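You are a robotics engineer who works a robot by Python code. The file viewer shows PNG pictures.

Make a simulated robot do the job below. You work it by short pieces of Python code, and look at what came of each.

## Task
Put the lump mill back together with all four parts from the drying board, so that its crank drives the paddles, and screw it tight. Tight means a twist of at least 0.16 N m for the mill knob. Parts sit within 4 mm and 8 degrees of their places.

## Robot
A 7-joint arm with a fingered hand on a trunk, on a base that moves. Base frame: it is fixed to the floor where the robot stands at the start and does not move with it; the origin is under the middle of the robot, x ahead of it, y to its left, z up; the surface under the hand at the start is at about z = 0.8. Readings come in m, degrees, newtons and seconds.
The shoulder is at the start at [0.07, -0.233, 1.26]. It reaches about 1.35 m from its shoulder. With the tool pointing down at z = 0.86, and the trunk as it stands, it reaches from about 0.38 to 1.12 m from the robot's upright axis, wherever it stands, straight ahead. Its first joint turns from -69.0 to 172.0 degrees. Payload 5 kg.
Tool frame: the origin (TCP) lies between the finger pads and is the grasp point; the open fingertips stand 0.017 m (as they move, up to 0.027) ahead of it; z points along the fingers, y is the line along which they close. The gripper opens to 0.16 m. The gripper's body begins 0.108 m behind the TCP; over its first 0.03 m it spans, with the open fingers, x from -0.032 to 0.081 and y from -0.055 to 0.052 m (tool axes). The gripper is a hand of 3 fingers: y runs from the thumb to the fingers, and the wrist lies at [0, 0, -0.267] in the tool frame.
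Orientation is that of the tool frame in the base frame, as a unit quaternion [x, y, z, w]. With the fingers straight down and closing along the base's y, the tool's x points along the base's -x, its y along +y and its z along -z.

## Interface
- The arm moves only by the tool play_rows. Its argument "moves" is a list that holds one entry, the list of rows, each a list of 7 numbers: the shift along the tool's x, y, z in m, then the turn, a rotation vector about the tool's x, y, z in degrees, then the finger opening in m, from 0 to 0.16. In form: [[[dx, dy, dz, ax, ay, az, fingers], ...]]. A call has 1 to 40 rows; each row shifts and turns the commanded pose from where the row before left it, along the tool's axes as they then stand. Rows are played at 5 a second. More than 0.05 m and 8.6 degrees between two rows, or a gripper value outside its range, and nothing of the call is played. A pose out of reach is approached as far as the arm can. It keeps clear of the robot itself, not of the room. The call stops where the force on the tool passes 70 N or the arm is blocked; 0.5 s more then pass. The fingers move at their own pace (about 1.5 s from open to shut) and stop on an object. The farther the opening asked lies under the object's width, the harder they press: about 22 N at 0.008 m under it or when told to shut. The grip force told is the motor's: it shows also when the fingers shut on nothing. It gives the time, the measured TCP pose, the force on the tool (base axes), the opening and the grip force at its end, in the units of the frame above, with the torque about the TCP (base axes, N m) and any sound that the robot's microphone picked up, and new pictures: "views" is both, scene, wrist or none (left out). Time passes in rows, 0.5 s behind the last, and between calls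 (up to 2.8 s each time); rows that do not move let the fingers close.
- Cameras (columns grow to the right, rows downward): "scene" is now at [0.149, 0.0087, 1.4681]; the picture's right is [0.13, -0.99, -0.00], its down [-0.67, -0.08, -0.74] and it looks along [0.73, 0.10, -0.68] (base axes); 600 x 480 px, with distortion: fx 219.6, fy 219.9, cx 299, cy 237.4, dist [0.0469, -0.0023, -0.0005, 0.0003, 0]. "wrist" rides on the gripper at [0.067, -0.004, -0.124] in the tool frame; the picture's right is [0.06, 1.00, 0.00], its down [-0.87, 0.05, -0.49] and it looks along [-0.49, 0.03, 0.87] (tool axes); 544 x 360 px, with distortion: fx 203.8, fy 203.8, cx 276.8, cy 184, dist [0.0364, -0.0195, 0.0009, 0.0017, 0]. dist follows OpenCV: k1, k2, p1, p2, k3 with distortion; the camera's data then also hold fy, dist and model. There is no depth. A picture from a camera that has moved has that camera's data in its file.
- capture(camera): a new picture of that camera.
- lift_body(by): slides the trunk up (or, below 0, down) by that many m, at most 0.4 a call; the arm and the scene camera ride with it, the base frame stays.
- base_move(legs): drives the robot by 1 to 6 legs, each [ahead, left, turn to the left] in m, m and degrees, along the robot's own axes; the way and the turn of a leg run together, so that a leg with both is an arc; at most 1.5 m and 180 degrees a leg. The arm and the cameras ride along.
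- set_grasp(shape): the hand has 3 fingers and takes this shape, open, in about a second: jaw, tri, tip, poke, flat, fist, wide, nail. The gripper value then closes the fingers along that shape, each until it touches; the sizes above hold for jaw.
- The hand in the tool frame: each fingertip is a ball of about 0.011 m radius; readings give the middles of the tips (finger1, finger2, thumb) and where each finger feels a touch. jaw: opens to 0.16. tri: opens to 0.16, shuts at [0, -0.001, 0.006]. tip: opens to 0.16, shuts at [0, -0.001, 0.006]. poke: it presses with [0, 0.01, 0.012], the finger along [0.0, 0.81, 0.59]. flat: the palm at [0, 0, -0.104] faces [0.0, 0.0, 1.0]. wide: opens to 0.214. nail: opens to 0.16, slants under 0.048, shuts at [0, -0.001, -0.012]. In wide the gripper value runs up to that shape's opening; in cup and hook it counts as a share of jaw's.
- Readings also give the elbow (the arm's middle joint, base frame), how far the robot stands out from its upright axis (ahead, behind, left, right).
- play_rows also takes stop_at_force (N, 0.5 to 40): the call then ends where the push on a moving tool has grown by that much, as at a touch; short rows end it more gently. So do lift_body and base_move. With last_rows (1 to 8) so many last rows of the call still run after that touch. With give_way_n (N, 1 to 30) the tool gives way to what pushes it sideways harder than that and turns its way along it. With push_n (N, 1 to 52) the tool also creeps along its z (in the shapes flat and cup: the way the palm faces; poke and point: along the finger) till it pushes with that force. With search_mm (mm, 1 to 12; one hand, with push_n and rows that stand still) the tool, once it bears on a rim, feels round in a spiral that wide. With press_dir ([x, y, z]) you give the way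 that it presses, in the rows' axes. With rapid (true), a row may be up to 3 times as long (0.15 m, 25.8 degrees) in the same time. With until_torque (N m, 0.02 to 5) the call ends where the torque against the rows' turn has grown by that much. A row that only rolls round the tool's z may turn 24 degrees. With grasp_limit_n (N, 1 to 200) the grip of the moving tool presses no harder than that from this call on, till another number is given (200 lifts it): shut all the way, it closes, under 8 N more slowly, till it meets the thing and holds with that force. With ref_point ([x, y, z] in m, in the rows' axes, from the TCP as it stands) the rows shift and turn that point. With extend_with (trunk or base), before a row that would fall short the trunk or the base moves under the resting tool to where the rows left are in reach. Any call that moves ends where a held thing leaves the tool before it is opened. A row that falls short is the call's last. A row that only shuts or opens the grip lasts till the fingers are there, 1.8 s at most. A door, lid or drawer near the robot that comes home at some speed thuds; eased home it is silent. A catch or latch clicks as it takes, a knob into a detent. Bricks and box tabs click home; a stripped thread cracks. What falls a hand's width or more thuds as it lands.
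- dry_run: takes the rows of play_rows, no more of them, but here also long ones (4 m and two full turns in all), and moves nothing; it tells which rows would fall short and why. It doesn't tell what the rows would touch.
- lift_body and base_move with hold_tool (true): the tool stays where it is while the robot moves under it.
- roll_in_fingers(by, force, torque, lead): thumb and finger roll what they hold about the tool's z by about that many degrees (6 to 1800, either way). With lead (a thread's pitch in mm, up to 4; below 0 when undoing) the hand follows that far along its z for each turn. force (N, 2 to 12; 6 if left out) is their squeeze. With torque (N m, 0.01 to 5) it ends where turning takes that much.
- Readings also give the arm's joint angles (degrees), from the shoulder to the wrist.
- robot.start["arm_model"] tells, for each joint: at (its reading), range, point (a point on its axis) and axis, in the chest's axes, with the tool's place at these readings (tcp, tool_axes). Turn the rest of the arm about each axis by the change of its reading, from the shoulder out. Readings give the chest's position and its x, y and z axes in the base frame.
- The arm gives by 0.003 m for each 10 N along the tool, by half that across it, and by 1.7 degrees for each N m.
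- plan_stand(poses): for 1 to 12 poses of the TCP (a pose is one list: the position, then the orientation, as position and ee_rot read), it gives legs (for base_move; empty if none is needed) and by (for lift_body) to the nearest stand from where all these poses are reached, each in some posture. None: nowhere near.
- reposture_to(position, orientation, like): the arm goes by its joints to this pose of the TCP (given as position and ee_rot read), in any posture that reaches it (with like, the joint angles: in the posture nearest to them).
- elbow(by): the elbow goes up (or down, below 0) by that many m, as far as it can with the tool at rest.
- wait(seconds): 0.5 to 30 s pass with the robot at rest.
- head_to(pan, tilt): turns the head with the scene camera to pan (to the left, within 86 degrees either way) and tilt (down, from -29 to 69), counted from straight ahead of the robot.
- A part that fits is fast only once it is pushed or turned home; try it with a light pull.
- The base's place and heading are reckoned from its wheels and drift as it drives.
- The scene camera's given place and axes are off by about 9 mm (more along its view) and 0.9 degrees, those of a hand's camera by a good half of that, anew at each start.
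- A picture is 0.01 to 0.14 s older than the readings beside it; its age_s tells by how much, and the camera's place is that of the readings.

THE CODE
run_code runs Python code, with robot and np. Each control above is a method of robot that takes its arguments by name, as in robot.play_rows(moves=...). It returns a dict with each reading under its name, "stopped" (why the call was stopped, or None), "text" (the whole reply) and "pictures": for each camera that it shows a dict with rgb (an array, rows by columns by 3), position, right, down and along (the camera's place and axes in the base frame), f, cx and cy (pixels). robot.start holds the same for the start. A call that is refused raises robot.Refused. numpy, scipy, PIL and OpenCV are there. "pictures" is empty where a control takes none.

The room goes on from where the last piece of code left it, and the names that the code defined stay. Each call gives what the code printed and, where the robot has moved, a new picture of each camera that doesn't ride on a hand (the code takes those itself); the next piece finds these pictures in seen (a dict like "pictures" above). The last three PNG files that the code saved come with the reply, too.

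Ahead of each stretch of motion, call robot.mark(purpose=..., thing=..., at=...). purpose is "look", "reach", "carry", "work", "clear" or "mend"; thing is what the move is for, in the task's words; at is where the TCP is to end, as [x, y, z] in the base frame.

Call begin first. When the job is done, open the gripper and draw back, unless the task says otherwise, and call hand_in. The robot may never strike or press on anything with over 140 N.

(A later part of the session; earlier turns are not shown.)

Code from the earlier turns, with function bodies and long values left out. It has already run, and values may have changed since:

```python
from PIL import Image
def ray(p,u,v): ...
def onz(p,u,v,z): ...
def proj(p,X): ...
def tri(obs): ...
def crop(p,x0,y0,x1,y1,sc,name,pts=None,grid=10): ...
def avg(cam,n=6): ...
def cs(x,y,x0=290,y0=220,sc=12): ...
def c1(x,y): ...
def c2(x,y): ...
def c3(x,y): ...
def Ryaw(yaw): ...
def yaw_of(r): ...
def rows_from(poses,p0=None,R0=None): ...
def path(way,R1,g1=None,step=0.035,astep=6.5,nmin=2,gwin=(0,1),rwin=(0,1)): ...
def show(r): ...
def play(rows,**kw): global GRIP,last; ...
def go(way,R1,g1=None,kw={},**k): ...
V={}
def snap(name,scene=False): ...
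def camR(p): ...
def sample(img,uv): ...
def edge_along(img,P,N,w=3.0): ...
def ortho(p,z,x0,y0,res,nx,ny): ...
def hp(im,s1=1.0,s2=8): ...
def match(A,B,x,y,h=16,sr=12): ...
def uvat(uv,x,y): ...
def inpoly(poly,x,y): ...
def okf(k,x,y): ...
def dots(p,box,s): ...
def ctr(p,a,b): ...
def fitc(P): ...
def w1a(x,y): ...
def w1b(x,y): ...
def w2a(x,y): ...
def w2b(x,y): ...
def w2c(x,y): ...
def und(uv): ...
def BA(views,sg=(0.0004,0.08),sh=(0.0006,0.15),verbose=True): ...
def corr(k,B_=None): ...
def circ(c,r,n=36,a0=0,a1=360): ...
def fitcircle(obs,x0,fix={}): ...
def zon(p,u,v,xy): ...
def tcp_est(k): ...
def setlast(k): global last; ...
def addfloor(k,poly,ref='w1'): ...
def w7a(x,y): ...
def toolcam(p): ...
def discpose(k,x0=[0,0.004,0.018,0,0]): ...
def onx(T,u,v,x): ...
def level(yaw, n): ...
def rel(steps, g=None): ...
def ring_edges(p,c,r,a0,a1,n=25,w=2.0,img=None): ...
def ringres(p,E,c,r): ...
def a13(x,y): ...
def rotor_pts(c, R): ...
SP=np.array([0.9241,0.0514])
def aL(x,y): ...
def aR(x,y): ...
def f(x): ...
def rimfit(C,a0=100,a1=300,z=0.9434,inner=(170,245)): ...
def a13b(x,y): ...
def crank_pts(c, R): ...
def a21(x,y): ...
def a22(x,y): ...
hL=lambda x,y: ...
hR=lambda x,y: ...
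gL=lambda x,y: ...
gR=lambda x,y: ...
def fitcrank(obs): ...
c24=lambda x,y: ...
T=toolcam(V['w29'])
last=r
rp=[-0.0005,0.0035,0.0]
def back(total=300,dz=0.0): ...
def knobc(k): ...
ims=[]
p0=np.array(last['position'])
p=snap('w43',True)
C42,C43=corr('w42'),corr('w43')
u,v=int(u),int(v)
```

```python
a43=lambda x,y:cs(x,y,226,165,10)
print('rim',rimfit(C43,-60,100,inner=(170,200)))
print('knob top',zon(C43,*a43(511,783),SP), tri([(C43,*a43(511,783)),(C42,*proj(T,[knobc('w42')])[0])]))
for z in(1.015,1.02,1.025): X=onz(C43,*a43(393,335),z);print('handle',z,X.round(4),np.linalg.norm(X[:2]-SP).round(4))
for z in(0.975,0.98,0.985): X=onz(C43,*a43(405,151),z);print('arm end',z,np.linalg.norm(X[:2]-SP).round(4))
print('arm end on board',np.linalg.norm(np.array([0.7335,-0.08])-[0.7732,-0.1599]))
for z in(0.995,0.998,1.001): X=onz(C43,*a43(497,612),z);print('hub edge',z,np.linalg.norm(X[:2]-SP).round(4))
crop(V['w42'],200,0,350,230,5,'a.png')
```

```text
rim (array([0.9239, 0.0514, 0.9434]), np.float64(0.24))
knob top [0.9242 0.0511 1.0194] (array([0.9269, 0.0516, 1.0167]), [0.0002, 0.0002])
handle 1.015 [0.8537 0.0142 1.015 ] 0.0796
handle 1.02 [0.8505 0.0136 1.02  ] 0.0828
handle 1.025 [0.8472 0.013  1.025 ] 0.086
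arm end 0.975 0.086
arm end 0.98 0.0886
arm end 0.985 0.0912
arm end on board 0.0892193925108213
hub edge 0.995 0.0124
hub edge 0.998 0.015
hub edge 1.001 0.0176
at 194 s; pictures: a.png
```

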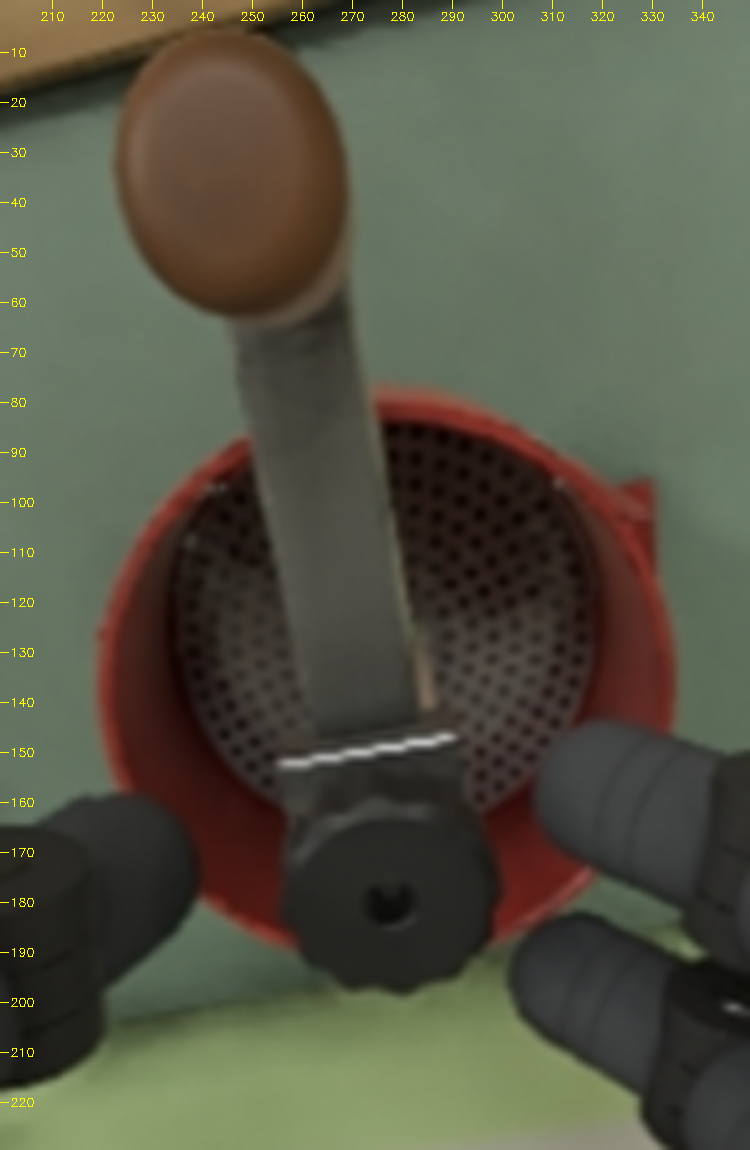

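Request:
hand_in()

```text
Handed in.
```

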